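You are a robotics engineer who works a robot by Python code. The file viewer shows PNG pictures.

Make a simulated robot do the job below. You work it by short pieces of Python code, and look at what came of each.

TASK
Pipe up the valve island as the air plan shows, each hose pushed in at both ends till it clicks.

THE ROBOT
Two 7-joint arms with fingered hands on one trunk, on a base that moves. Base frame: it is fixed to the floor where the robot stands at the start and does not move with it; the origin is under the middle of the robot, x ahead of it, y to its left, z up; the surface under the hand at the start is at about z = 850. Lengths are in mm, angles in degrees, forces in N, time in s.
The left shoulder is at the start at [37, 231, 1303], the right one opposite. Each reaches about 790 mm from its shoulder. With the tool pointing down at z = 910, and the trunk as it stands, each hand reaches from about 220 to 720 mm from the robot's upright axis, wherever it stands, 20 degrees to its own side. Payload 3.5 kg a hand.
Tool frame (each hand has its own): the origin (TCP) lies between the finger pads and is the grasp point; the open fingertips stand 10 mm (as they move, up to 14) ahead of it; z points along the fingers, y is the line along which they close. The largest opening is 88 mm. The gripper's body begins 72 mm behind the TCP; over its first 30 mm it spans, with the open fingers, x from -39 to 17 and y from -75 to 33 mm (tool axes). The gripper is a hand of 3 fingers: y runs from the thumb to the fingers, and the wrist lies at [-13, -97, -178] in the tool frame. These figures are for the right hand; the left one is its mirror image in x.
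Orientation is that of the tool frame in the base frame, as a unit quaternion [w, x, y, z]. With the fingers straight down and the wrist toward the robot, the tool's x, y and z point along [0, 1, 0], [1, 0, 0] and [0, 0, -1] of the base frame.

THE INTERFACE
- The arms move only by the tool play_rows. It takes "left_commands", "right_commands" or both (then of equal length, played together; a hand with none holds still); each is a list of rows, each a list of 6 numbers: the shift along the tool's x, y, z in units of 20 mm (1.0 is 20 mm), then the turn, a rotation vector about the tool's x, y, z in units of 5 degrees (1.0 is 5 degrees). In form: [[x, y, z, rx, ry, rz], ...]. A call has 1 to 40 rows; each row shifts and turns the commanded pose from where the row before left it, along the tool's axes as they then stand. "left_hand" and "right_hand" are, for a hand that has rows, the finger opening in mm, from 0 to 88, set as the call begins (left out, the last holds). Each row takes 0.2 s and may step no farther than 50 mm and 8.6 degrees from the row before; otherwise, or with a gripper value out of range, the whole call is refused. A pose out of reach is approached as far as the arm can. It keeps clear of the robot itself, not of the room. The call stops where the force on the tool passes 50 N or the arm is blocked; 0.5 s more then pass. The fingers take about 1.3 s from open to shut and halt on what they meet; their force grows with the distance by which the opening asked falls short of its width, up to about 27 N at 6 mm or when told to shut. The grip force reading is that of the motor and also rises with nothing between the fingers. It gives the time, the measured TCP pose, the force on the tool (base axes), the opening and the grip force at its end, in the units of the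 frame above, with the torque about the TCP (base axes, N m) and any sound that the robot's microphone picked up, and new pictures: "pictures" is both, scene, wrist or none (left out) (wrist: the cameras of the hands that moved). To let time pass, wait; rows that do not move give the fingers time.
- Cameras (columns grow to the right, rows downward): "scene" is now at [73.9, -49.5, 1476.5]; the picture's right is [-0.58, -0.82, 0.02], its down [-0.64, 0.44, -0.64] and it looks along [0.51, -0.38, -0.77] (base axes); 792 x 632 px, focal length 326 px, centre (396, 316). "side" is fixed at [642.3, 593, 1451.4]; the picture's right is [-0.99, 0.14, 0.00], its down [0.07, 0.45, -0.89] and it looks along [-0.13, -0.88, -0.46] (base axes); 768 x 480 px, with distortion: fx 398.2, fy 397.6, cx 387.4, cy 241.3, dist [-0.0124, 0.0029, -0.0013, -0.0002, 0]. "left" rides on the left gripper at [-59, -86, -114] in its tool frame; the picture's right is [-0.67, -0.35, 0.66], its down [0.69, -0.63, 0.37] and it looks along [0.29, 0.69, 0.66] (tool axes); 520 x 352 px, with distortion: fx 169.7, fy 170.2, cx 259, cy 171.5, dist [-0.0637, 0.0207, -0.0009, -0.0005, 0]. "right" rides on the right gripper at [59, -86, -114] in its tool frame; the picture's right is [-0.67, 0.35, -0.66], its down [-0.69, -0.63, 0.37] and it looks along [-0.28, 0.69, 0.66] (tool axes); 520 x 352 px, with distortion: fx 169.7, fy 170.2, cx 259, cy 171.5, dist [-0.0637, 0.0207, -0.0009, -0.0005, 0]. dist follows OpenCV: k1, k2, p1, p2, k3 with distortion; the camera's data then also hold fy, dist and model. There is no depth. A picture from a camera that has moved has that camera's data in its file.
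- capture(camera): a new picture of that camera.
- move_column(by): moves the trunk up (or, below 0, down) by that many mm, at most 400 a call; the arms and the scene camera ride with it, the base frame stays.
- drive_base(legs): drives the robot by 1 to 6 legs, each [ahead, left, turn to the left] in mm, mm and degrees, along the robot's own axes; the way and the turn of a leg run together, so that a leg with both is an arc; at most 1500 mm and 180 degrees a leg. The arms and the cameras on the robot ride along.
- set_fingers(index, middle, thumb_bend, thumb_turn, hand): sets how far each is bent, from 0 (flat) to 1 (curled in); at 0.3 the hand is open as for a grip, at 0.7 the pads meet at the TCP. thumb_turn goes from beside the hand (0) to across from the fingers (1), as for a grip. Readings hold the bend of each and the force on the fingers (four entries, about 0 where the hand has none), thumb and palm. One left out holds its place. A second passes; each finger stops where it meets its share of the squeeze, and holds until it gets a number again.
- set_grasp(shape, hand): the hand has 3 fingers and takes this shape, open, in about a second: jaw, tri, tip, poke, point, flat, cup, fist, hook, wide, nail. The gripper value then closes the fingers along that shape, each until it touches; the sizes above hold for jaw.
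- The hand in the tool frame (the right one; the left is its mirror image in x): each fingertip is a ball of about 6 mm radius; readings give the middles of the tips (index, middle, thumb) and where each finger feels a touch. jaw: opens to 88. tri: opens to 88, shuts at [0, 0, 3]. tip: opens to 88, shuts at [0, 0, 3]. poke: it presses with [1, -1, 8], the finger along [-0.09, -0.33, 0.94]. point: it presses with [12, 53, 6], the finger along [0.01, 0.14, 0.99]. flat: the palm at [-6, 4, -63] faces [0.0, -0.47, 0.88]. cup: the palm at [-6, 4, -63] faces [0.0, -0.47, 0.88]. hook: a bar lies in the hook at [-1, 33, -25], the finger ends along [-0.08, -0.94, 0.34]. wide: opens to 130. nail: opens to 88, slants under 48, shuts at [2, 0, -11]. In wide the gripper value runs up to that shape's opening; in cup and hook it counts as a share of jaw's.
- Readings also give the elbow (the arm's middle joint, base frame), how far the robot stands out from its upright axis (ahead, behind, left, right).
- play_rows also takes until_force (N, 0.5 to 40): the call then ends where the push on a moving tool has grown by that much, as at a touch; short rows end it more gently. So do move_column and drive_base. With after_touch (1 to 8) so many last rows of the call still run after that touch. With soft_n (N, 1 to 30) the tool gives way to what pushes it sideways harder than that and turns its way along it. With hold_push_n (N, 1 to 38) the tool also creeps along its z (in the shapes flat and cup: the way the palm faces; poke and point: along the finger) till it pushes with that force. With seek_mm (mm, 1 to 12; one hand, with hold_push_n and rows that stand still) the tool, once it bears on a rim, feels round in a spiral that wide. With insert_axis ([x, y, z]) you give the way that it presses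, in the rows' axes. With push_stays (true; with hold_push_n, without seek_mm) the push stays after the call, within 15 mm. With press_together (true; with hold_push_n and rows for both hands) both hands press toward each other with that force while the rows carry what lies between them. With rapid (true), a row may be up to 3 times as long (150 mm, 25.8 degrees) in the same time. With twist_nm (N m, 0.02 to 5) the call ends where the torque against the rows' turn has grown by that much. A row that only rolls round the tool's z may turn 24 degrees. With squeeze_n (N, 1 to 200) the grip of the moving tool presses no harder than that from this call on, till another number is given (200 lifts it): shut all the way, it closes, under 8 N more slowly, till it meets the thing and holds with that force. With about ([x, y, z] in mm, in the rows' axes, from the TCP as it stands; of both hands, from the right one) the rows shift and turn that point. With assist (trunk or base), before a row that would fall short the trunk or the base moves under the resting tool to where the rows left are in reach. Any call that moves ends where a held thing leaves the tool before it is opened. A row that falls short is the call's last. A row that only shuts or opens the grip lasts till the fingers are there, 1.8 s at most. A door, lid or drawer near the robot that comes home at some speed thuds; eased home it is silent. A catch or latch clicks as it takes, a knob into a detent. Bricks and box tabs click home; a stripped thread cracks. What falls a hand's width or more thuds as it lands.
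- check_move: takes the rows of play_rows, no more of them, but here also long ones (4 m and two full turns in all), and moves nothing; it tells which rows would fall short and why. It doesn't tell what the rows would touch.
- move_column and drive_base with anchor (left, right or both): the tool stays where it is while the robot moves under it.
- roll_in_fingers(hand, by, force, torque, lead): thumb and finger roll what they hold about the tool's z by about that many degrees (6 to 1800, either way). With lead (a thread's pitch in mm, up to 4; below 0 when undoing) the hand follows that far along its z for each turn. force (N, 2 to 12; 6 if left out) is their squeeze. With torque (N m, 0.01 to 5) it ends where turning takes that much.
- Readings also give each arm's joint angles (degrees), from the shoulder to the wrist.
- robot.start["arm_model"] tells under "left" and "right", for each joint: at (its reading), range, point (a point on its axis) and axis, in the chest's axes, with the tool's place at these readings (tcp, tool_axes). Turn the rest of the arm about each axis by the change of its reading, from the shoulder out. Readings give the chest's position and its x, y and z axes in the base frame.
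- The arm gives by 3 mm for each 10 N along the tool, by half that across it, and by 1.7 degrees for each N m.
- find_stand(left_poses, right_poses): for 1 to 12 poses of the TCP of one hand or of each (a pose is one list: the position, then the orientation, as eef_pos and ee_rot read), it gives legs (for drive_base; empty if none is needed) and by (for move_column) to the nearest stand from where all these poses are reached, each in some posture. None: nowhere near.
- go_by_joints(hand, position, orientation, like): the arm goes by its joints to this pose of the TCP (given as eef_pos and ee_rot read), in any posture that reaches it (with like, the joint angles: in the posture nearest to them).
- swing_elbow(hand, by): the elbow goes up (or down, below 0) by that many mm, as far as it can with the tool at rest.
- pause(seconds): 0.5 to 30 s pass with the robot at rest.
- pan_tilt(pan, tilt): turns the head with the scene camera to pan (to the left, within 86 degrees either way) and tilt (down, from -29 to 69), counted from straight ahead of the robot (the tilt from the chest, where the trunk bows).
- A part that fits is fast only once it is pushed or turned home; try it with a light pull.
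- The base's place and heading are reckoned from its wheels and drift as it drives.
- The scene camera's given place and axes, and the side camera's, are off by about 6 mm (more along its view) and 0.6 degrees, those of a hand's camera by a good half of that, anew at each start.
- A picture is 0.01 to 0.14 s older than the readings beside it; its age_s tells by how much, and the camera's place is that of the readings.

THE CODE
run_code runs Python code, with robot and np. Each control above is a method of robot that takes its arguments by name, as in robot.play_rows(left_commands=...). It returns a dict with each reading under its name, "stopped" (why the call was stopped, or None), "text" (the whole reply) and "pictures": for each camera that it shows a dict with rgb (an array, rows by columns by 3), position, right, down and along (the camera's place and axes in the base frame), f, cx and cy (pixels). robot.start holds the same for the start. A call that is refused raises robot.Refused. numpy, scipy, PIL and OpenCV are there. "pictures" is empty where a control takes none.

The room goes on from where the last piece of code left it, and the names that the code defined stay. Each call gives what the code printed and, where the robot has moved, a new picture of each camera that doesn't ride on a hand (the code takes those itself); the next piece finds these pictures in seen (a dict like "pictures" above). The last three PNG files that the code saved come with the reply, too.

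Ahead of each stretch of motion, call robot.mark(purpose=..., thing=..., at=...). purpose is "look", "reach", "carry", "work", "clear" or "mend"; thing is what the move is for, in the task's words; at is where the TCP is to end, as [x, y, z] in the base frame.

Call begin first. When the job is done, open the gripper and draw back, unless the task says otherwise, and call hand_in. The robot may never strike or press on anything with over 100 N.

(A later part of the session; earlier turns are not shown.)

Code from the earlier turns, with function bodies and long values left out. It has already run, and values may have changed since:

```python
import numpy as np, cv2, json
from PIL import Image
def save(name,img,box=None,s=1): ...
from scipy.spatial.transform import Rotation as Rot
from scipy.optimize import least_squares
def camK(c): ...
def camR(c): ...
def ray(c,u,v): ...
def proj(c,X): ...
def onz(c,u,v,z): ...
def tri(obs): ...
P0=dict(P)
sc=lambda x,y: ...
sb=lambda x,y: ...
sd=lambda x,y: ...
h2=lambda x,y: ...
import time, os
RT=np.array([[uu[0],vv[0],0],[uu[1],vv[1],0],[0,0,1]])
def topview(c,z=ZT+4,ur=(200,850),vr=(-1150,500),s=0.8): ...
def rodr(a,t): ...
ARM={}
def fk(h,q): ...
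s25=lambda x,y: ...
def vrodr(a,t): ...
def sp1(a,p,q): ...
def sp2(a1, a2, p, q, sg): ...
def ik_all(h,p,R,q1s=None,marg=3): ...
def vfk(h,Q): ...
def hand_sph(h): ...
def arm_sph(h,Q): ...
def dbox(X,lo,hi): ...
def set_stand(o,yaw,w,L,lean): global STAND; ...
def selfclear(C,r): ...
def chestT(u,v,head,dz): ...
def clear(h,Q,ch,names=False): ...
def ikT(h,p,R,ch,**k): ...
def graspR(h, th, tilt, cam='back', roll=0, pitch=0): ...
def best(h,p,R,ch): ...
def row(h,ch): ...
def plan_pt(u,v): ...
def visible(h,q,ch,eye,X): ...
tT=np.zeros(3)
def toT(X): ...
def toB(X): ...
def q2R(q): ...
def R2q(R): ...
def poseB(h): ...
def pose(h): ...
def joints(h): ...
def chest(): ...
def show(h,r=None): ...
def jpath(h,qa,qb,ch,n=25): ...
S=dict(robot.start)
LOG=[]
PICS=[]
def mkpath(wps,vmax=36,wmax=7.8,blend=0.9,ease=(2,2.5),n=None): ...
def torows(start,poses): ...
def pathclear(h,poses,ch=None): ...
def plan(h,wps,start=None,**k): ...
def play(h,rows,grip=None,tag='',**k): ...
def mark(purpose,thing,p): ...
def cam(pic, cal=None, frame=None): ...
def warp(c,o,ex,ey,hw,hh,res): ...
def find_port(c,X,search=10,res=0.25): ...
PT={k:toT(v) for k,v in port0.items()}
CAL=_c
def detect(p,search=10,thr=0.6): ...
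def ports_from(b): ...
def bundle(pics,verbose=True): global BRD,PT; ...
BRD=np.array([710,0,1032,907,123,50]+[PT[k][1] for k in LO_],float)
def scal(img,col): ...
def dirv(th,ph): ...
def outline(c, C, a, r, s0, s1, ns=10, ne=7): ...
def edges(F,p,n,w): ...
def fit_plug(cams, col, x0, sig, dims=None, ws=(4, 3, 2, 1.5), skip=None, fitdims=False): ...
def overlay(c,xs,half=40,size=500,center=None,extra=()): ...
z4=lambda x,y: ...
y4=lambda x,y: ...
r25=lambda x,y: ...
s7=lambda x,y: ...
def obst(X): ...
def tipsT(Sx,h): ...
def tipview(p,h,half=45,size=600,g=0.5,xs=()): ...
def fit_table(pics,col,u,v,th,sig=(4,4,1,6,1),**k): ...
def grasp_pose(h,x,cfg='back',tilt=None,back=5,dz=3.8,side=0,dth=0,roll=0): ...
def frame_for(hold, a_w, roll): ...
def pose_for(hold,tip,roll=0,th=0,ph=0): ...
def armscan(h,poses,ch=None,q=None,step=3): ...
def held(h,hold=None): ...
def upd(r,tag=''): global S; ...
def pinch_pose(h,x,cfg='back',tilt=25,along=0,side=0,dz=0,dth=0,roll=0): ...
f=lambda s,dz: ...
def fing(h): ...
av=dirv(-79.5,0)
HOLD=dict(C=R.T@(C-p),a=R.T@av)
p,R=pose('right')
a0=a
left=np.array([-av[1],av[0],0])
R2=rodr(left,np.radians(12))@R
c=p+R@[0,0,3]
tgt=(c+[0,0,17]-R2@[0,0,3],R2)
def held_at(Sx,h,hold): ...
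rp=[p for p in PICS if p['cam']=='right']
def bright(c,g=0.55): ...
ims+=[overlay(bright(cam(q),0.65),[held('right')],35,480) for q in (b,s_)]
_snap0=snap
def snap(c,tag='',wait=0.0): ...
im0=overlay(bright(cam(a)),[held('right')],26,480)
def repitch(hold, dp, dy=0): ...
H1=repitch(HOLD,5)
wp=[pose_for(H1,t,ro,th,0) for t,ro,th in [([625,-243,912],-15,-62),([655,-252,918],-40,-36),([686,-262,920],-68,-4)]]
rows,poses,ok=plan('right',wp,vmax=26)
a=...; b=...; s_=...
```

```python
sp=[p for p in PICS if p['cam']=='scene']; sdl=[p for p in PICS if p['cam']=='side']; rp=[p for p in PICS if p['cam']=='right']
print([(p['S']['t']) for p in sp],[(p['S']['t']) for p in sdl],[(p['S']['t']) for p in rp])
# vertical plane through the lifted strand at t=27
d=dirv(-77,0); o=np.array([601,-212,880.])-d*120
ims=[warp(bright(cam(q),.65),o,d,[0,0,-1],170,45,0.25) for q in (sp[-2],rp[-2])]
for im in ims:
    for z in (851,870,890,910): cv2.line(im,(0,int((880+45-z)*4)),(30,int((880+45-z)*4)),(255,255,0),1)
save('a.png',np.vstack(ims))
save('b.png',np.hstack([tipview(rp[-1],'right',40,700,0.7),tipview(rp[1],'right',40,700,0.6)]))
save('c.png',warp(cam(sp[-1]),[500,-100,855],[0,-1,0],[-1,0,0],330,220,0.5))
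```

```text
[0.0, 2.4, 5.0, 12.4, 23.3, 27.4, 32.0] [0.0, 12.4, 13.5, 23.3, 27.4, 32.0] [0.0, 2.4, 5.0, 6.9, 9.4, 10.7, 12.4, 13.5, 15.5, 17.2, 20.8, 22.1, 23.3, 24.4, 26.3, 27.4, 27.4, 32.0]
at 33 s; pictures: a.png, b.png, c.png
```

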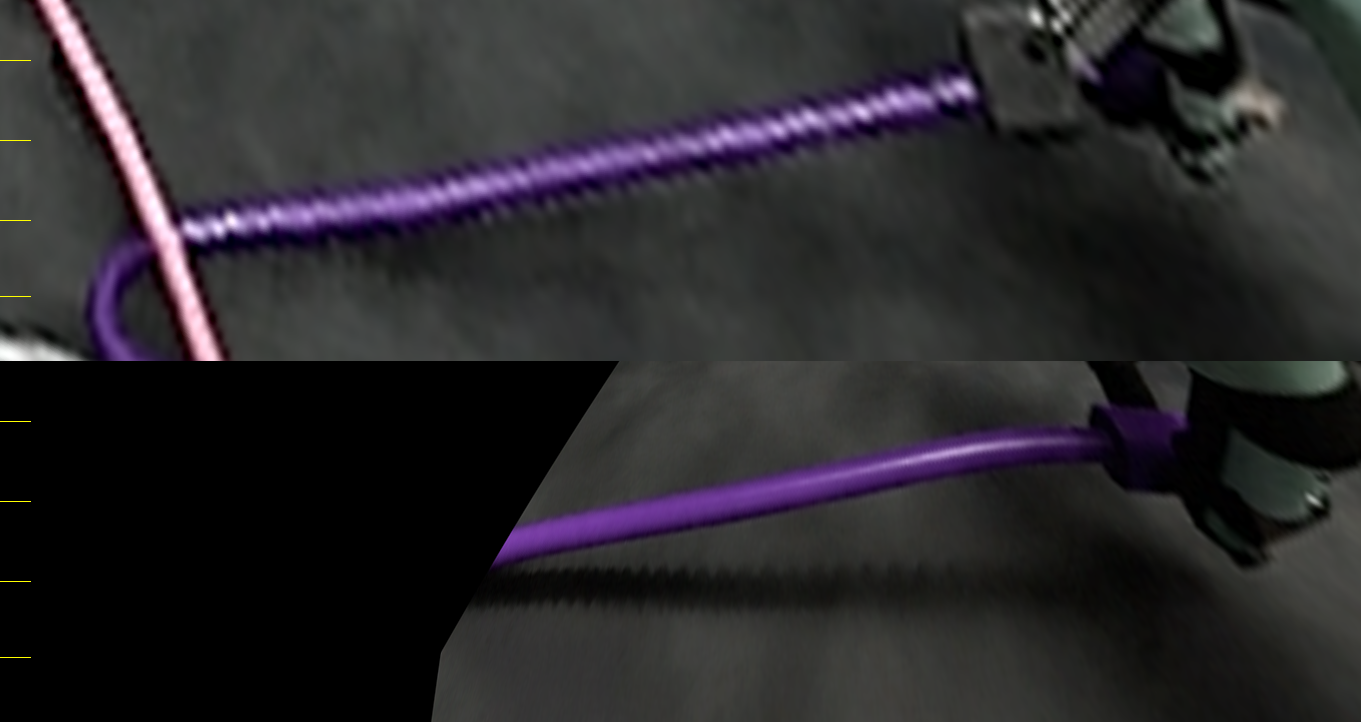

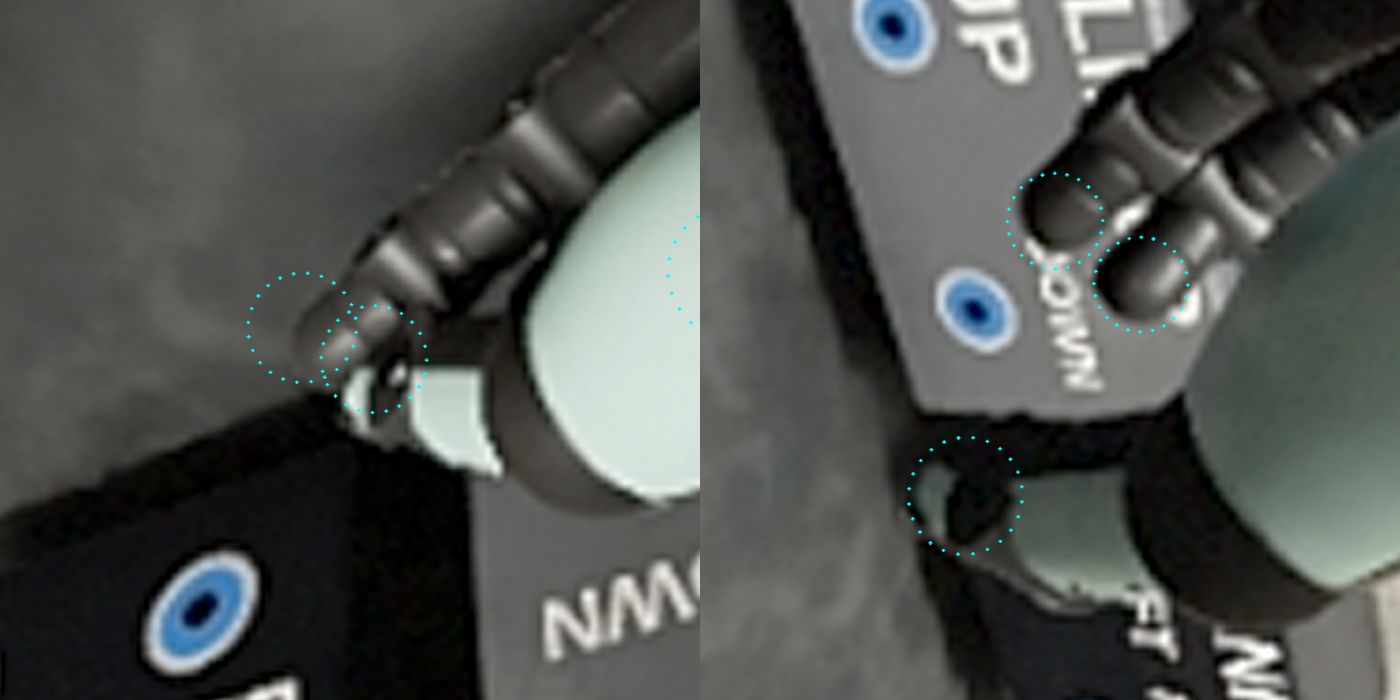

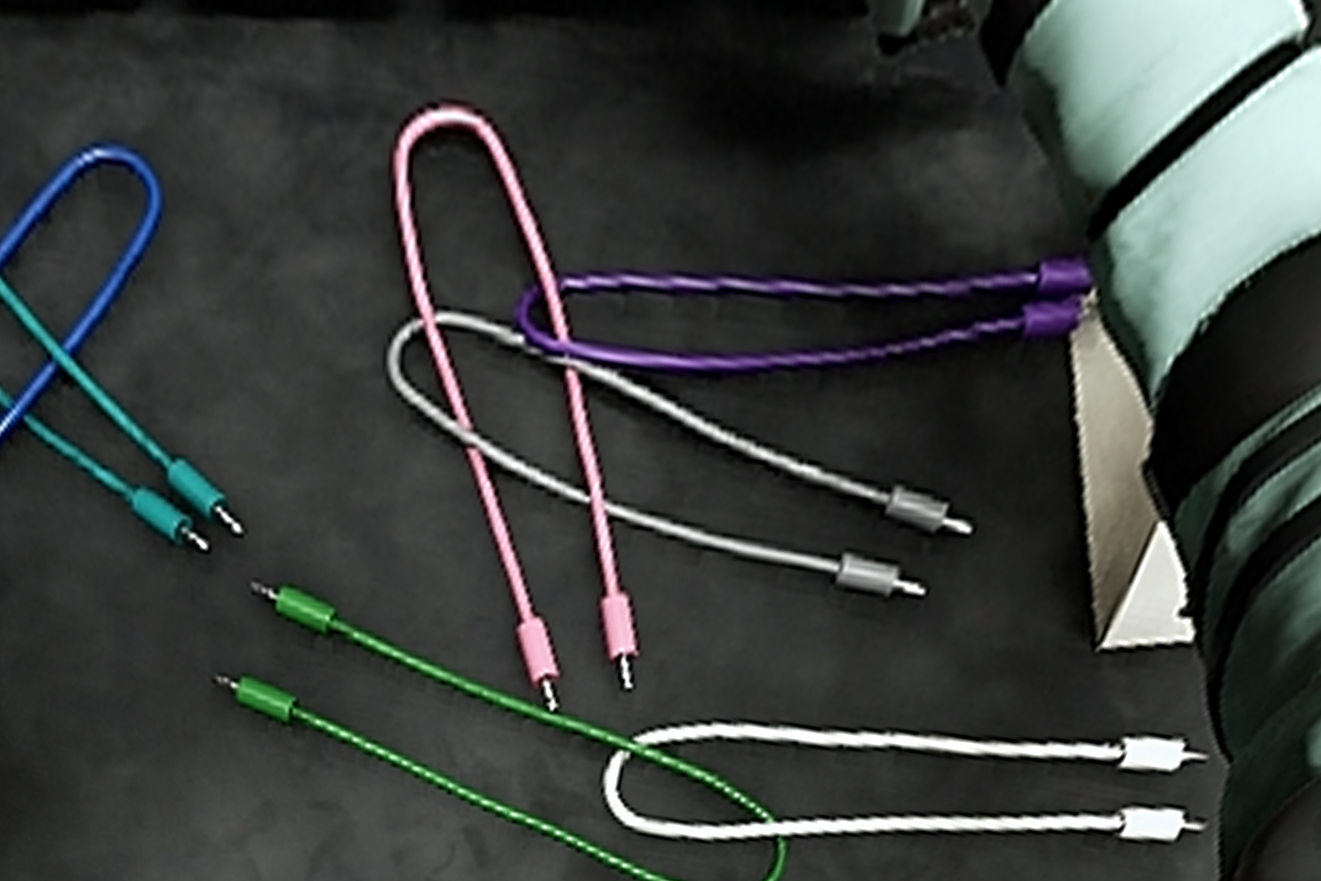

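```python
lib9=r'''
def track(h,q,poses,ch=None,Wt=np.ones(7),sub=2):
    ch=ch or chest(); q=np.array(q,float); out=[]; L=ARM[h]['lim']; err=[]
    for p,R in poses:
        pc=ch[1].T@(p-ch[0]); Rc=ch[1].T@R
        for it in range(5):
            p0,R0,pts,axs=fk(h,q); e=np.r_[(pc-p0)/300,Rot.from_matrix(Rc@R0.T).as_rotvec()]
            J=np.r_[np.cross(axs,p0-pts).T/300,axs.T]; Wi=np.diag(1/Wt)
            dq=Wi@J.T@np.linalg.solve(J@Wi@J.T+1e-4*np.eye(6),e)*(0.5 if it<2 else 1); q=np.clip(q+np.degrees(dq),L[:,0],L[:,1])
        out.append(q.copy()); err.append(np.linalg.norm(e))
    return np.array(out),max(err)
def chest_of(Sx): return toT(Sx['chest position']),RT.T@np.array(Sx['chest axes']).T
def pose_of(Sx,h): return toT(Sx[h+'_eef_pos']),RT.T@q2R(Sx[h+'_ee_rot'])
'''
exec(lib9)
LL=[robot.start]+[l[1] for l in LOG]
for A,B in zip(LL[:-1],LL[1:]):
    qa=np.array(A['right_joint angles']); qb=np.array(B['right_joint angles'])
    if np.abs(qa-qb).max()>7:
        Q,e=track('right',qa,mkpath([pose_of(A,'right'),pose_of(B,'right')],vmax=10,wmax=3),chest_of(B)); print(B['t'],qa.round(),'->',qb.round(),'min-norm',Q[-1].round(),'pitch',round(np.degrees(B['chest axes'][2][0]),1))
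```

```text
2.4 [-57.  94.  20. 138.  39. -41.  79.] -> [ 30.  65. -35. 109.  56. -98.  72.] min-norm [ 30.  66. -36. 108.  56. -97.  72.] pitch 1.9
3.6 [ 30.  65. -35. 109.  56. -98.  72.] -> [  24.   58.  -22.  112.   54. -105.   67.] min-norm [ 30.  67. -33. 111.  57. -99.  73.] pitch 4.3
5.0 [  24.   58.  -22.  112.   54. -105.   67.] -> [  19.   26.    6.  112.   36. -113.   37.] min-norm [  23.   59.  -22.  111.   53. -103.   66.] pitch 4.3
6.9 [  19.   26.    6.  112.   36. -113.   37.] -> [ 15.  28.   4. 104.  34. -97.  33.] min-norm [ 15.  29.   4. 103.  34. -96.  33.] pitch 4.3
12.4 [ 11.  28.   3. 104.  28. -87.  33.] -> [  20.   34.    4.  102.   47. -107.   21.] min-norm [  20.   35.    3.  101.   47. -105.   21.] pitch 4.3
15.5 [  20.   34.    4.  102.   47. -107.   21.] -> [  14.   28.    3.  104.   27. -100.   38.] min-norm [ 14.  28.   3. 103.  27. -99.  38.] pitch 4.3
27.4 [  14.   26.    5.  108.   29. -104.   38.] -> [  14.   26.   14.  109.   41. -106.   38.] min-norm [  14.   26.   13.  108.   41. -105.   37.] pitch 4.3
32.0 [  14.   26.   14.  109.   41. -106.   38.] -> [  38.   41.  -15.   75.   62. -132.  -25.] min-norm [  38.   41.  -15.   74.   61. -131.  -26.] pitch 4.4
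at 33 s; pictures: none, as the robot has not moved
```

```python
lib10=r'''
def sim(h,poses,q=None,ch=None):
    ch=ch or chest(); Q,e=track(h,joints(h) if q is None else q,poses,ch); a,b,s=clear(h,Q,ch); L=ARM[h]['lim']; m=np.minimum(Q-L[:,0],L[:,1]-Q)
    return dict(Q=Q,err=e,arm=a.min(),hand=b.min(),slf=s.min(),marg=m.min(),q4=Q[:,3].min(),q6=np.abs(Q[:,5]).min(),dq=np.abs(np.diff(np.vstack([joints(h) if q is None else q,Q]),axis=0)).max(),iarm=int(a.argmin()))
def simtxt(d): return 'err %.3f arm %d(row %d) hand %d self %d limit %d q4min %d q6min %d dq %d end %s'%(d['err'],d['arm'],d['iarm'],d['hand'],d['slf'],d['marg'],d['q4'],d['q6'],d['dq'],d['Q'][-1].round().astype(int).tolist())
def plan(h,wps,start=None,check=True,**k):
    st=start or pose(h); poses=mkpath([st]+list(wps),**k); rows=torows(st,poses); d=sim(h,poses); ok=True; t=''
    if check:
        c=robot.check_move(**{h+'_commands':rows[:40]}); t=c['text'].split('\n')[0][:300]; ok='every row is in reach' in c
    print(len(rows),'rows;',t,'|',simtxt(d),pathclear(h,poses)[0])
    return rows,poses,ok and d['arm']>12 and d['hand']>3 and d['err']<0.02
'''
exec(lib10)
s_=sp[-1]; detect(s_,5); a=rp[-1]; detect(a,5); bundle([p for p in PICS if len(p.get('obs',[]))>1])
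xg=fit_table([s_,sdl[-1]],'grey',432,-203,-100); xg2=fit_table([s_,sdl[-1]],'grey',465,-228,-107); print(xg,xg2)
save('a.png',np.hstack([overlay(cam(q),[xg,xg2],60,500) for q in (s_,sdl[-1])]))
p,R=pose('right')
hov=pinch_pose('right',xg,tilt=18,dz=62)
mid=(np.array([590,-205,950.]),graspR('right',-45,20,'back',-30))
rows,poses,ok=plan('right',[mid,hov])
```

```text
board [709.05, -0.07, 1027.15, 901.66, 119.65, 50.06, 199.78, 111.84, 57.65, -20.38, -90.63, -170.68, -241.15, -318.81, -372.95] sd [0.98, 0.11, 0.85, 0.86, 0.86, 0.1]
scene [3.2, 2.52, 7.01, 0.18, 0.41, -0.49] sd [1.5, 1.39, 1.76, 0.1, 0.11, 0.09]
side [-2.17, -0.46, 4.23, -0.36, 0.38, 0.27] sd [2.32, 1.52, 2.75, 0.07, 0.11, 0.12]
left [-0.6, 0.56, -4.04, -0.23, -0.11, -0.04] sd [1.37, 1.32, 1.5, 0.14, 0.12, 0.12]
right [-0.49, 3.35, 5.9, 0.1, -0.12, 0.08] sd [0.54, 0.55, 1.22, 0.09, 0.09, 0.08]
[('scene', 18, 0.04), ('side', 18, 0.08), ('left', 15, 0.17), ('right', 12, 0.06), ('right', 9, 0.06), ('scene', 12, 0.04), ('right', 6, 0.11), ('scene', 15, 0.04), ('right', 5, 0.06), ('right', 6, 0.07), ('scene', 14, 0.06), ('right', 3, 0.08), ('scene', 13, 0.07)]
[ 429.  -202.5  857.7 -105.2   -0.2    7.    26. ] [ 462.6 -226.8  857.1 -110.7   -0.2    7.    26. ]
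18 rows; every row is in reach | err 0.000 arm 23(row 0) hand 43 self 82 limit 4 q4min 74 q6min 131 dq 7 end [0, 11, 1, 139, 34, -148, 79] (44, 'table', 6)
at 35 s; pictures: scene, side, a.png
```

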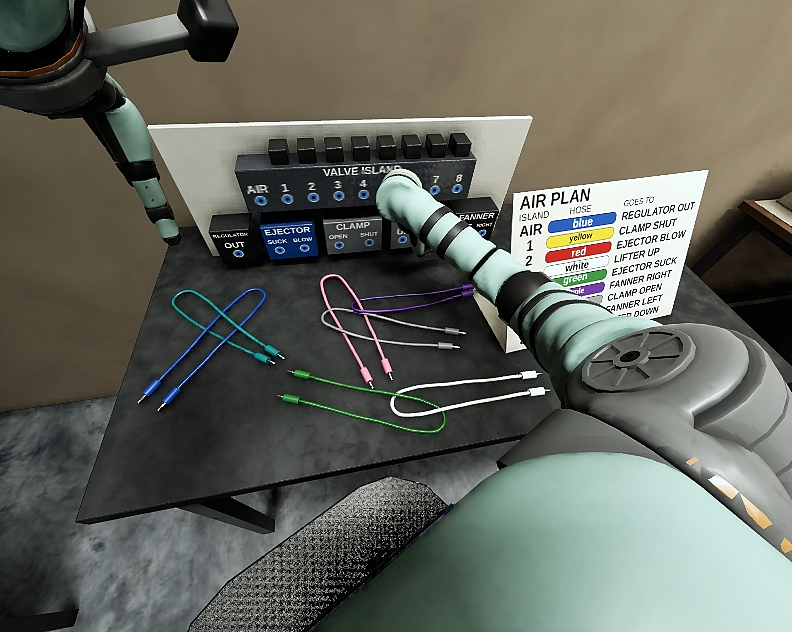

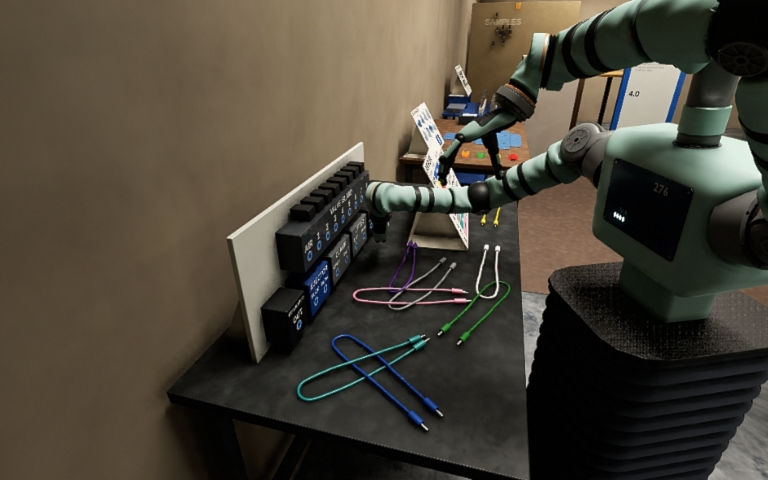

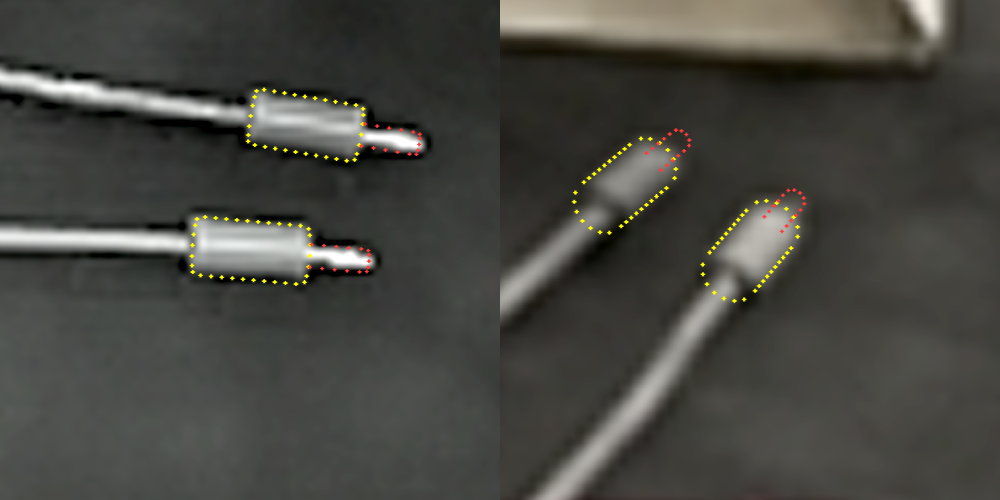

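```python
ZT=850.5
for name,x in (('B',xg),('A',xg2)):
  for cfg,t in (('back',18),('fwd',36)):
    hov=pinch_pose('right',x,cfg,tilt=t,dz=55); g=pinch_pose('right',x,cfg,tilt=t)
    mid=(np.array([590,-205,950.]),graspR('right',-45,20,'back',-30))
    pre=[mid] if cfg=='back' else [(np.array([560,-150,970.]),graspR('right',20,10,'back',-30)),(np.array([520,-160,950.]),graspR('right',-150,20,'fwd',0))]
    wps=[pose('right')]+pre+[hov,g]; d=sim('right',mkpath(wps)); print(name,cfg,'reach',simtxt(d))
    wps=[g,(g[0]+[0,0,50],g[1]),(np.array([540,-120,920.]),graspR('right',-50,t,cfg)),(PT['OPEN']-[45,0,0],graspR('right',0,t,cfg)),(PT['OPEN']-[15,0,0],graspR('right',0,t,cfg))]
    d=sim('right',mkpath(wps),d['Q'][-1]); print('     carry',simtxt(d))
```

```text
B back reach err 0.000 arm 23(row 0) hand 21 self 96 limit 8 q4min 74 q6min 130 dq 7 end [-6, 19, -6, 132, 26, -130, 83]
     carry err 0.000 arm 28(row 13) hand 6 self 96 limit 7 q4min 60 q6min 76 dq 14 end [46, 37, -14, 60, 90, -78, -48]
B fwd reach err 0.114 arm -5(row 11) hand 14 self 208 limit 0 q4min 75 q6min 132 dq 11 end [43, 57, -56, 84, 160, -153, -30]
     carry err 0.084 arm 17(row 0) hand 11 self 187 limit 0 q4min 55 q6min 124 dq 25 end [64, 29, -60, 56, 64, -124, -155]
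A back reach err 0.000 arm 23(row 0) hand 21 self 105 limit 14 q4min 74 q6min 129 dq 7 end [-2, 19, 0, 125, 27, -130, 82]
     carry err 0.000 arm 28(row 0) hand 6 self 111 limit 12 q4min 60 q6min 77 dq 13 end [46, 36, -13, 60, 89, -79, -48]
A fwd reach err 0.148 arm -7(row 11) hand 14 self 208 limit 0 q4min 72 q6min 132 dq 11 end [45, 57, -56, 73, 161, -153, -35]
     carry err 0.096 arm 0(row 0) hand 11 self 187 limit 0 q4min 55 q6min 124 dq 25 end [64, 29, -60, 56, 64, -124, -155]
at 35 s; pictures: none, as the robot has not moved
```

```python
xg=xg2
hov=pinch_pose('right',xg,tilt=18,dz=50)
rows,poses,ok=plan('right',[mid,hov])
if ok:
    mark('reach','grey hose end',pinch_pose('right',xg,tilt=18)[0])
    r=play('right',rows,grip=40)
    r=upd(robot.set_grasp(shape='nail',hand='right')); show('right',r); fing('right')
    a=snap('right',wait=0.3); detect(a,5)
    x=fit_table([a,s_],'grey',*xg[[0,1,3]]); print(x); xg=x
    im0=tipview(a,'right',70,600,0.6,[x])
    t=pinch_pose('right',xg,tilt=18,dz=18)
    rows,poses,ok=plan('right',[t],vmax=12)
    r=play('right',rows+[[0]*6]*2,grip=26); fing('right'); print(S['right_bend'],tipsT(S,'right')[0])
    a=snap('right',wait=0.5); b=snap('side')
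    save('a.png',np.hstack([im0,tipview(a,'right',50,600,0.6,[x])])); save('b.png',tipview(b,'right',70,700,0.6,[x]))
```

```text
19 rows; every row is in reach | err 0.000 arm 23(row 0) hand 43 self 95 limit 12 q4min 74 q6min 131 dq 7 end [3, 13, 7, 131, 31, -142, 78] (44, 'island', 2)
right T [ 462.9 -226.1  911.7] q [   4.   12.    7.  132.   32. -143.   78.] elbow [ 178. -258.  921.] F [ 0.4  0.6 -0.1] w 38.5 gf 0.1 t 41.4
   {"right joints allow a turn about the tool's z of": [70.0, -340.0]}
right T [ 463.  -226.2  911.7] q [   4.   12.    7.  132.   32. -144.   78.] elbow [ 181. -258.  918.] F [ 0.6  0.5 -0.1] w 82.3 gf 0.1 t 42.3
  tips [[-0.2, 48.7, 2.0], [-7.5, -3.9, -40.0], [-0.7, -49.9, 1.1]] ff [0.0, 0.0, 0.0, 0.0, 0.0, 0.1] touch None M [0.012, -0.027, 0.0]
[ 461.7 -226.8  857.4 -109.4    0.1    7.    26. ]
5 rows; every row is in reach | err 0.000 arm 30(row 3) hand 39 self 97 limit 12 q4min 128 q6min 133 dq 3 end [-1, 18, 2, 128, 29, -133, 80] (39, 'table', 6)
right T [ 462.9 -227.6  877.7] q [  -1.   18.    2.  128.   29. -134.   81.] elbow [ 167. -293.  927.] F [-0.8  0.3 -0.1] w 26.8 gf 0.1 t 44.2
   {'left_mean force': [0.05, -0.02, -0.08], 'right_mean force': [0.28, 0.18, -0.04], "right joints allow a turn about the tool's z of": [70.0, -330.0]}
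  tips [[1.2, 18.6, -10.5], [-7.3, -2.7, -38.7], [2.4, -20.9, -10.3]] ff [0.1, 0.0, 0.0, 0.0, 0.0, 0.0] touch None M [-0.031, -0.003, 0.01]
[0.7, 0.93, 0.5, 1.0] [[ 481.8 -229.7  887.4]
 [ 461.8 -221.8  916.7]
 [ 445.  -215.4  886.6]]
at 44 s; pictures: scene, side, a.png, b.png
```

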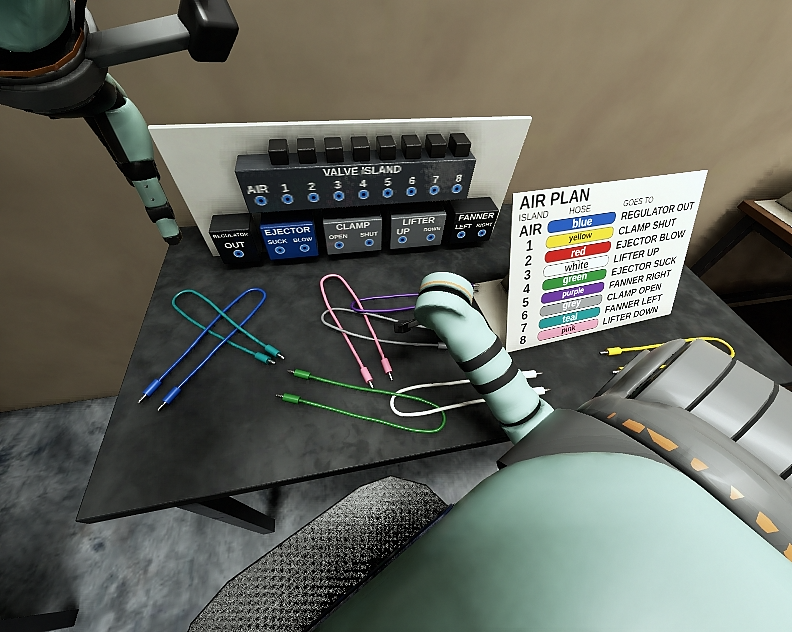

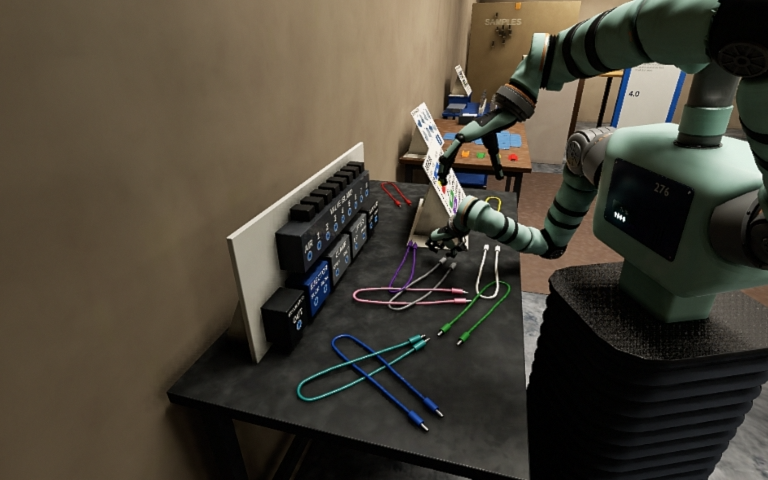

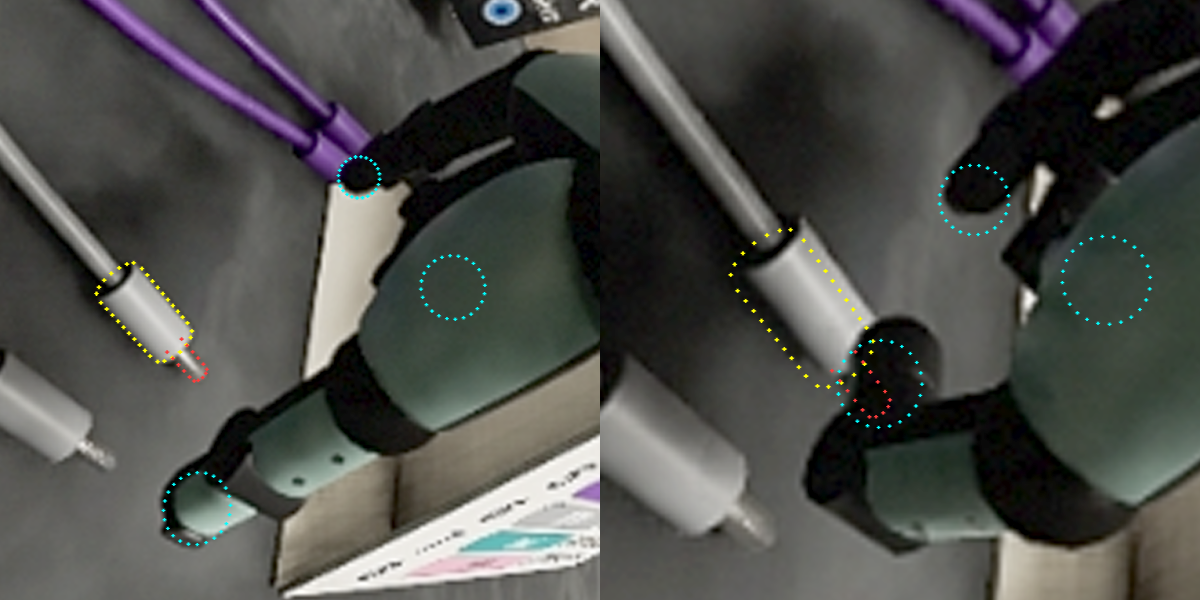

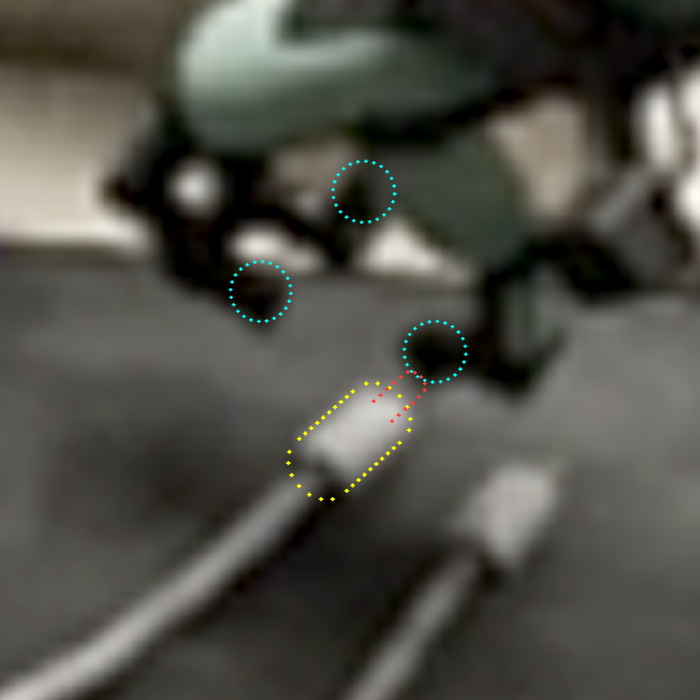

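```python
rp=[p for p in PICS if p['cam']=='right']
def grad(im):
    g=np.log(im.astype(np.float32).mean(2)+12); g=cv2.GaussianBlur(g,(0,0),0.7); return np.hypot(cv2.Sobel(g,cv2.CV_32F,1,0),cv2.Sobel(g,cv2.CV_32F,0,1))
def shift(A,B,box,m=5):
    x0,y0,x1,y1=box; t=grad(A)[y0:y1,x0:x1]; s=grad(B)[y0-m:y1+m,x0-m:x1+m]; r=cv2.matchTemplate(s,t,cv2.TM_CCOEFF_NORMED); _,sc,_,(x,y)=cv2.minMaxLoc(r)
    if not(0<x<2*m and 0<y<2*m): return None
    dx=.5*(r[y,x-1]-r[y,x+1])/(r[y,x-1]-2*r[y,x]+r[y,x+1]); dy=.5*(r[y-1,x]-r[y+1,x])/(r[y-1,x]-2*r[y,x]+r[y+1,x]); return [round(float(x-m+dx),2),round(float(y-m+dy),2),round(sc,2)]
ref=[p for p in rp if p['S']['t']==26.3][0]
for p in rp:
    print(p['S']['t'],'palm',shift(ref['rgb'],p['rgb'],(335,135,430,200)),'flange',shift(ref['rgb'],p['rgb'],(385,150,490,300)),'q',np.round(p['S']['right_joint angles'][4:]))
sel=[p for p in rp if 22<p['S']['t']<28]
save('a.png',np.vstack([np.hstack([np.array(Image.fromarray((255*(p['rgb'][165:235,225:300]/255.)**.55).astype(np.uint8)).resize((450,420),Image.BICUBIC)) for p in sel[i:i+3]]) for i in (0,3)]))
```

```text
0.0 palm [-0.02, 0.04, 0.65] flange [0.15, 0.06, 0.72] q [ 39. -41.  79.]
2.4 palm [-0.08, 0.07, 0.67] flange [0.03, 0.08, 0.8] q [ 56. -98.  72.]
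5.0 palm [-0.02, -0.01, 0.65] flange [-0.04, -0.02, 0.66] q [  36. -113.   37.]
6.9 palm [-0.02, 0.03, 0.67] flange [-0.0, 0.06, 0.79] q [ 34. -97.  33.]
9.4 palm [-0.07, 0.04, 0.57] flange [0.04, 0.06, 0.68] q [ 33. -92.  32.]
10.7 palm [0.03, -0.02, 0.69] flange [0.03, 0.02, 0.77] q [ 28. -87.  33.]
12.4 palm [-0.01, 0.06, 0.74] flange [0.08, 0.03, 0.68] q [  47. -107.   21.]
13.5 palm [-0.03, 0.06, 0.74] flange [0.07, 0.03, 0.68] q [  47. -107.   21.]
15.5 palm [0.08, 0.01, 0.66] flange [0.05, 0.13, 0.81] q [  27. -100.   38.]
17.2 palm [0.05, 0.03, 0.68] flange [0.04, 0.1, 0.81] q [  28. -100.   39.]
20.8 palm [1.63, 1.17, 0.58] flange [0.03, 0.02, 0.8] q [ 26. -96.  39.]
22.1 palm [0.11, -0.02, 0.62] flange [0.03, 0.02, 0.83] q [ 25. -97.  39.]
23.3 palm [-0.08, -0.0, 0.99] flange [-0.05, -0.0, 0.99] q [  29. -104.   38.]
24.4 palm [-0.02, 0.0, 1.0] flange [-0.01, 0.01, 0.99] q [  29. -104.   38.]
26.3 palm [-0.0, -0.0, 1.0] flange [-0.0, 0.0, 1.0] q [  29. -104.   38.]
27.4 palm [0.04, 0.02, 0.66] flange [0.01, 0.1, 0.79] q [  41. -106.   38.]
27.4 palm [0.02, 0.03, 0.67] flange [0.01, 0.1, 0.79] q [  41. -106.   38.]
32.0 palm [-0.23, 0.23, 0.54] flange [-0.22, 0.09, 0.49] q [  62. -132.  -25.]
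42.3 palm [-0.03, 0.03, 0.68] flange [0.03, 0.09, 0.76] q [  32. -144.   78.]
44.2 palm [-0.06, 0.04, 0.68] flange [0.03, 0.13, 0.77] q [  29. -134.   81.]
at 44 s; pictures: a.png
```

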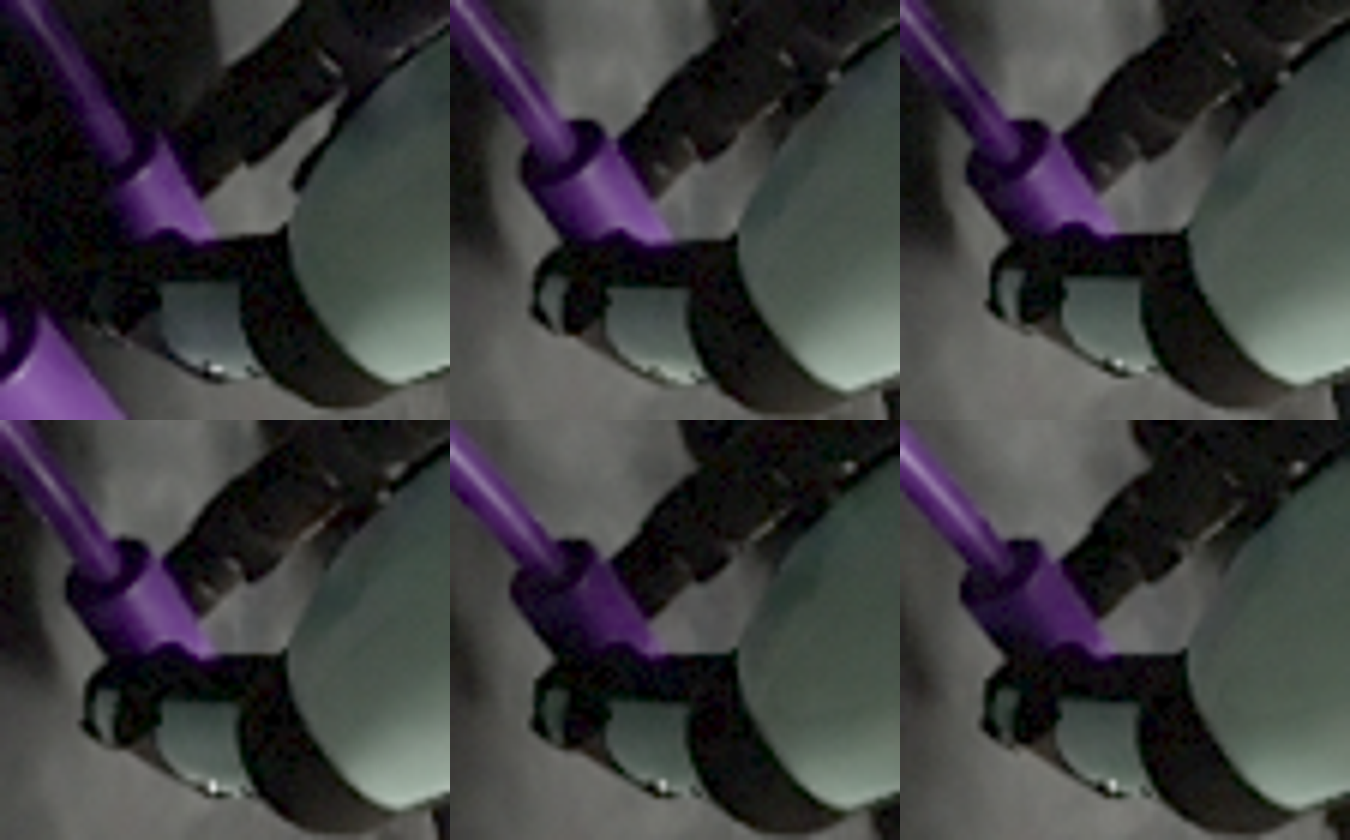

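```python
lib11=r'''
MOUNT={}
for h in ('left','right'):
    p=np.array(robot.start[h+'_eef_pos']); R=q2R(robot.start[h+'_ee_rot']); MOUNT[h]=(R.T@(P0[h]['position']-p),R.T@camR(P0[h]).T)
def tool_of(pic):
    h=pic['cam']; R=camR(pic).T@MOUNT[h][1].T; p=pic['position']-R@MOUNT[h][0]; RT_,tT_=pic.get('frame') or (RT,tT); return (p-tT_)@RT_,RT_.T@R
def tipsT(Sx,h,pic=None):
    p,R=tool_of(pic) if pic is not None and pic['cam']==h else pose_of(Sx,h)
    return np.array(Sx[h+'_fingertips'])@R.T+p,p,R
def tipview(p,h,half=45,size=600,g=0.6,xs=()):
    T,pp,R=tipsT(p['S'],h,p); c=bright(cam(p),g)
    pc=proj(c,pp)[0]; im=overlay(c,list(xs),half,size,center=pp); hp=half*c['f']/((pp-c['position'])@c['along']); s=size/(2*hp)
    for t in T:
        e=t-c['position']; e/=np.linalg.norm(e); n1=np.cross(e,[0,0,1]); n1/=np.linalg.norm(n1); n2=np.cross(e,n1); an=np.linspace(0,2*np.pi,16,endpoint=False)
        for q in proj(c,t+5*(np.cos(an)[:,None]*n1+np.sin(an)[:,None]*n2)): cv2.circle(im,tuple(int(16*x) for x in (q-pc)*s+size/2),14,(0,255,255),-1,cv2.LINE_AA,4)
    return im
def held_in(pic,hold):
    p,R=tool_of(pic); a=R@hold['a']; C=p+R@hold['C']; return np.r_[C,np.degrees(np.arctan2(a[1],a[0])),np.degrees(np.arcsin(a[2]/np.linalg.norm(a)))]
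'''
exec(lib11)
print(MOUNT['right'][0],MOUNT['left'][0])
for p in rp: 
    t,R=tool_of(p); t0,R0=pose_of(p['S'],'right'); print(p['S']['t'],(t-t0).round(1),np.degrees(Rot.from_matrix(R@R0.T).as_rotvec()).round(1),end=' | ')
x1=fit_table(rp[-2:],'grey',*xg[[0,1,3]],sig=(4,4,4,6,1)); print('\nfree z',x1)
```

```text
[  58.7  -84.7 -112.8] [ -57.9  -84.8 -114.9]
0.0 [-0.  0.  0.] [-0.  0.  0.] | 2.4 [-1.6  1.8 -0.2] [0.  0.2 0.2] | 5.0 [-1.6  0.8 -0.1] [0.  0.2 0.3] | 6.9 [-0.8  1.9 -0.8] [-0.   0.1  0.2] | 9.4 [-1.2 -0.2 -2. ] [0.1 0.  0. ] | 10.7 [-1.4 -0.   0.3] [0.1 0.2 0.1] | 12.4 [-0.9 -0.2  0.6] [-0.   0.3  0.1] | 13.5 [-1.2 -0.3  0.9] [-0.   0.3  0.1] | 15.5 [-1.5  0.9 -0.6] [0.1 0.1 0.2] | 17.2 [-0.5 -0.7 -0.2] [0.1 0.2 0.1] | 20.8 [-0.   0.4  0.7] [-0.   0.1  0.1] | 22.1 [ 0.3 -1.3  0.3] [-0.1  0.1  0. ] | 23.3 [-1.4 -2.6  1.6] [-0.2  0.1  0.2] | 24.4 [-1.4 -2.7  1.8] [-0.1  0.   0.2] | 26.3 [-1.5 -2.7  1.9] [-0.1  0.   0.2] | 27.4 [-1.4 -0.4  1.2] [0.  0.2 0.1] | 27.4 [-2.  -1.1  1.1] [0.5 0.2 0.2] | 32.0 [ 0.2 -0.2  0.2] [-0.1  0.2 -0.1] | 42.3 [-0.2 -0.2 -0.4] [0.1 0.2 0.2] | 44.2 [1.7 1.5 1.1] [0.1 0.1 0.2] | 
free z [ 465.  -237.3  845.9 -108.8   -0.4    7.    26. ]
at 44 s; pictures: none, as the robot has not moved
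```

```python
for p in rp:
    detect(p,6,0.7)
    if len(p['obs'])<3: continue
    ks=list(p['obs']); U=np.array([p['obs'][k] for k in ks]); X=np.array([PT[k] for k in ks]); c=cam(p)
    def res(e):
        c2=dict(c); c2['position']=c['position']+e[:3]; Rc=camR(c)@Rot.from_rotvec(np.radians(e[3:])).as_matrix().T; c2.update(right=Rc[0],down=Rc[1],along=Rc[2])
        return np.r_[(proj(c2,X)-U).ravel()/0.1,e[:3]/3,e[3:]/0.1]
    e=least_squares(res,np.zeros(6)).x; t,R=tool_of(p); t0,R0=pose_of(p['S'],'right')
    print(p['S']['t'],len(ks),'true-cam',e[:3].round(1),e[3:].round(2).tolist(),' reading-cam',(t0-t).round(1))
```

```text
0.0 12 true-cam [-1.3  0.6 -0.3] [-0.0, 0.01, -0.04]  reading-cam [0. 0. 0.]
2.4 8 true-cam [-0.3 -0.6  0. ] [-0.07, 0.02, -0.01]  reading-cam [ 1.6 -1.8  0.2]
5.0 6 true-cam [0.4 0.7 0. ] [-0.05, 0.01, -0.03]  reading-cam [ 1.6 -0.8  0.1]
6.9 5 true-cam [-0.3 -0.6 -0.2] [0.01, -0.01, -0.01]  reading-cam [ 0.8 -1.9  0.8]
9.4 5 true-cam [-0.3  0.9  0.4] [-0.04, -0.06, 0.05]  reading-cam [1.2 0.2 2. ]
10.7 5 true-cam [ 0.7  0.5 -0.8] [-0.01, -0.02, -0.01]  reading-cam [ 1.4  0.  -0.3]
12.4 6 true-cam [ 0.5  0.2 -0.3] [0.09, -0.04, 0.03]  reading-cam [ 0.9  0.2 -0.6]
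13.5 6 true-cam [ 0.6  0.3 -0.4] [0.08, -0.03, 0.02]  reading-cam [ 1.2  0.3 -0.9]
15.5 5 true-cam [-0.1  0.7 -1.2] [-0.07, 0.01, 0.01]  reading-cam [ 1.5 -0.9  0.6]
17.2 6 true-cam [ 0.   0.  -0.7] [-0.04, -0.06, -0.01]  reading-cam [0.5 0.7 0.2]
20.8 4 true-cam [-0.9  0.2 -1.4] [0.05, 0.0, 0.04]  reading-cam [ 0.  -0.4 -0.7]
22.1 5 true-cam [-0.9  0.8 -1.5] [-0.03, -0.07, 0.15]  reading-cam [-0.3  1.3 -0.3]
23.3 6 true-cam [ 0.1  1.5 -1.9] [0.03, 0.02, -0.0]  reading-cam [ 1.4  2.6 -1.6]
24.4 6 true-cam [ 0.   1.5 -2. ] [0.02, 0.01, -0.0]  reading-cam [ 1.4  2.7 -1.8]
26.3 6 true-cam [ 0.1  1.5 -2. ] [0.02, 0.02, -0.01]  reading-cam [ 1.5  2.7 -1.9]
27.4 6 true-cam [-0.2  0.5 -0.7] [-0.03, 0.02, 0.05]  reading-cam [ 1.4  0.4 -1.2]
27.4 6 true-cam [-0.3  1.2 -0.7] [-0.0, 0.02, 0.03]  reading-cam [ 2.   1.1 -1.1]
42.3 6 true-cam [-0.3  1.5  0.1] [-0.08, 0.06, -0.04]  reading-cam [0.2 0.2 0.4]
44.2 5 true-cam [-3.2  1.1 -0.9] [0.06, 0.05, -0.03]  reading-cam [-1.7 -1.5 -1.1]
at 44 s; pictures: none, as the robot has not moved
```

```python
lib12=r'''
def cam(pic,cal=None,frame=None):
    d=CAL[pic['cam']]+pic.get('e',0) if cal is None else cal; Rc=camR(pic); RT_,tT_=frame or pic.get('frame') or (RT,tT)
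    pos=pic['position']+Rc.T@d[:3]; Rc=Rot.from_rotvec(np.radians(d[3:])).as_matrix().T@Rc
    c={k:pic[k] for k in pic if k in('f','fy','cx','cy','dist','rgb')}; Rc=Rc@RT_
    c.update(position=(pos-tT_)@RT_,right=Rc[0],down=Rc[1],along=Rc[2]); return c
def tool_of(pic):
    h=pic['cam']; c=cam(pic,pic.get('e',np.zeros(6))); R=camR(c).T@MOUNT[h][1].T; return c['position']-R@MOUNT[h][0],R
def eprior(p):
    if p['cam']=='side': return np.zeros(6),np.full(6,1e-2)
    if p['cam']=='scene': return np.zeros(6),np.array([.8]*3+[.1]*3)
    h=p['cam']; R=q2R(p['S'][h+'_ee_rot']); pos=np.array(p['S'][h+'_eef_pos'])+R@MOUNT[h][0]; Rc=camR(p)
    d=np.r_[Rc@(pos-p['position']),np.degrees(Rot.from_matrix(Rc@R@MOUNT[h][1]).as_rotvec())]
    if np.abs(d[:3]).max()>5: d[:]=0
    return d/2,np.array([.6]*3+[.07]*3)
def refine(p,search=6,thr=0.7):
    m,s=eprior(p); p['e']=m.copy(); detect(p,search,thr)
    for it in range(2):
        if not p['obs']: return p
        ks=list(p['obs']); U=np.array([p['obs'][k] for k in ks]); X=np.array([PT[k] for k in ks])
        f=lambda e:np.r_[(proj(cam(p,CAL[p['cam']]+e),X)-U).ravel()/0.12,(e-m)/s]
        p['e']=least_squares(f,m,loss='soft_l1',f_scale=2.).x; d=np.linalg.norm(proj(cam(p),X)-U,axis=1)
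        if d.max()<0.6: break
        p['obs'].pop(ks[int(d.argmax())])
    return p
def snap(c,tag='',wait=0.0):
    if wait: time.sleep(wait)
    pic=dict(robot.capture(camera=c)['pictures'][c]); pic.update(cam=c,S=dict(S),tag=tag,frame=(RT.copy(),tT.copy())); PICS.append(pic)
    if c!='side': refine(pic)
    return pic
def bundle(pics,verbose=True):
    global PT,BRD
    from scipy.sparse import lil_matrix
    cams=list(CAL); n=len(pics); pri=[eprior(p) for p in pics]
    def res(x,parts=False):
        P_=ports_from(x[:15]); r=[];pp=[]
        for j,p in enumerate(pics):
            i=cams.index(p['cam']); e=x[39+6*j:45+6*j]; c=cam(p,x[15+6*i:21+6*i]+e); ks=list(p['obs'])
            d=proj(c,np.array([P_[k] for k in ks]))-np.array([p['obs'][k] for k in ks]); pp.append(d)
            r.append(d.ravel()/0.12); r.append((e-pri[j][0])/pri[j][1])
        for i,cn in enumerate(cams): r.append(x[15+6*i:21+6*i]/(np.array([2,2,3,.25,.25,.25]) if cn in('left','right') else np.array([4,4,6,.45,.45,.45])))
        return pp if parts else np.concatenate(r)
    x=np.r_[BRD,np.concatenate([CAL[c] for c in cams]),np.concatenate([p.get('e',np.zeros(6)) for p in pics])]
    rid=np.concatenate([np.full(2*len(p['obs'])+6,j) for j,p in enumerate(pics)]+[np.full(24,-1)])
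    for it in range(5):
        r0=res(x); J=np.zeros((len(r0),len(x)))
        for k in range(39):
            y=x.copy(); y[k]+=1e-3; J[:,k]=(res(y)-r0)/1e-3
        for k in range(6):
            y=x.copy(); y[39+k::6]+=1e-3; d=(res(y)-r0)/1e-3; g=rid>=0; J[np.where(g)[0],39+6*rid[g]+k]=d[g]
        w=1/np.sqrt(np.sqrt(1+(r0/2)**2)); x=x-np.linalg.lstsq(J*w[:,None],r0*w,rcond=None)[0]
    BRD=x[:15]; PT=ports_from(BRD)
    for i,cn in enumerate(cams): CAL[cn]=x[15+6*i:21+6*i].copy()
    for j,p in enumerate(pics): p['e']=x[39+6*j:45+6*j].copy()
    if verbose:
        sd_=np.sqrt(np.diag(np.linalg.pinv(J.T@J)))
        print('board',BRD.round(2).tolist(),'sd',sd_[:6].round(2).tolist())
        for i,cn in enumerate(cams): print(cn,CAL[cn].round(2).tolist(),'sd',sd_[15+6*i:21+6*i].round(2).tolist())
        print('rms',[round(float(np.sqrt((d**2).mean())),2) for d in res(x,True)])
def est_mount(h):
    ps=[p for p in PICS if p['cam']==h]; seen_=set(); A=[];B=[]
    for p in ps:
        key=tuple(p['S'][h+'_eef_pos'])
        if key in seen_: continue
        seen_.add(key); R=q2R(p['S'][h+'_ee_rot']); A.append(R.T@(p['position']-np.array(p['S'][h+'_eef_pos']))); B.append(R.T@camR(p).T)
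    nom=np.array([59 if h=='right' else -59,-86,-114.]); m=np.clip(np.mean(A,0),nom-.5,nom+.5)
    MOUNT[h]=(m,Rot.from_matrix(np.array(B)).mean().as_matrix()); print(h,np.mean(A,0),np.std(A,0))
'''
exec(lib12); est_mount('right'); est_mount('left')
for p in PICS: p.setdefault('frame',(RT.copy(),tT.copy()))
use=[p for p in PICS if len(p.get('obs',[]))>1 and p['S']['t'] not in (13.5,24.4,26.3)]
bundle(use)
for p in rp: refine(p)
xg=fit_table([rp[-2],sp[-1]],'grey',*xg[[0,1,3]]); print(xg)
save('a.png',np.hstack([tipview(q,'right',50,600,0.6,[xg]) for q in rp[-2:]]))
print([ (l[1]['t'],tool_of(p)[0].round(1).tolist()) for l in LOG for p in rp if p['S']['t']==l[1]['t'] and p['S']['t'] in (9.4,10.7,20.8,22.1)])
```

```text
right [  58.3  -85.6 -113.2] [1.4 0.8 0.7]
left [ -57.9  -84.8 -114.9] [0. 0. 0.]
board [708.06, -0.04, 1028.01, 902.85, 118.69, 49.94, 198.74, 110.98, 56.9, -21.02, -91.03, -170.89, -240.95, -318.61, -372.59] sd [0.74, 0.09, 0.7, 0.76, 0.65, 0.09]
scene [4.8, 2.45, 7.64, 0.21, 0.33, -0.52] sd [1.11, 0.92, 1.38, 0.07, 0.08, 0.08]
side [-0.97, -1.41, 6.64, -0.36, 0.35, 0.26] sd [1.77, 1.02, 2.15, 0.05, 0.08, 0.08]
left [0.36, -0.13, -4.89, -0.3, -0.2, -0.06] sd [1.13, 1.02, 1.14, 0.11, 0.09, 0.1]
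right [-0.69, 3.78, 5.33, 0.16, -0.1, 0.07] sd [0.52, 0.46, 0.81, 0.07, 0.05, 0.05]
rms [0.04, 0.07, 0.18, 0.04, 0.03, 0.04, 0.08, 0.04, 0.01, 0.03, 0.03, 0.02, 0.06, 0.02, 0.09, 0.03, 0.18, 0.07, 0.04, 0.06, 0.02, 0.07, 0.05, 0.1]
[ 461.4 -227.   857.4 -108.7   -0.     7.    26. ]
[(9.4, [614.6, -188.9, 862.8]), (10.7, [613.2, -189.5, 861.5]), (20.8, [605.7, -214.3, 860.1]), (22.1, [600.3, -211.2, 860.5])]
at 44 s; pictures: a.png
```

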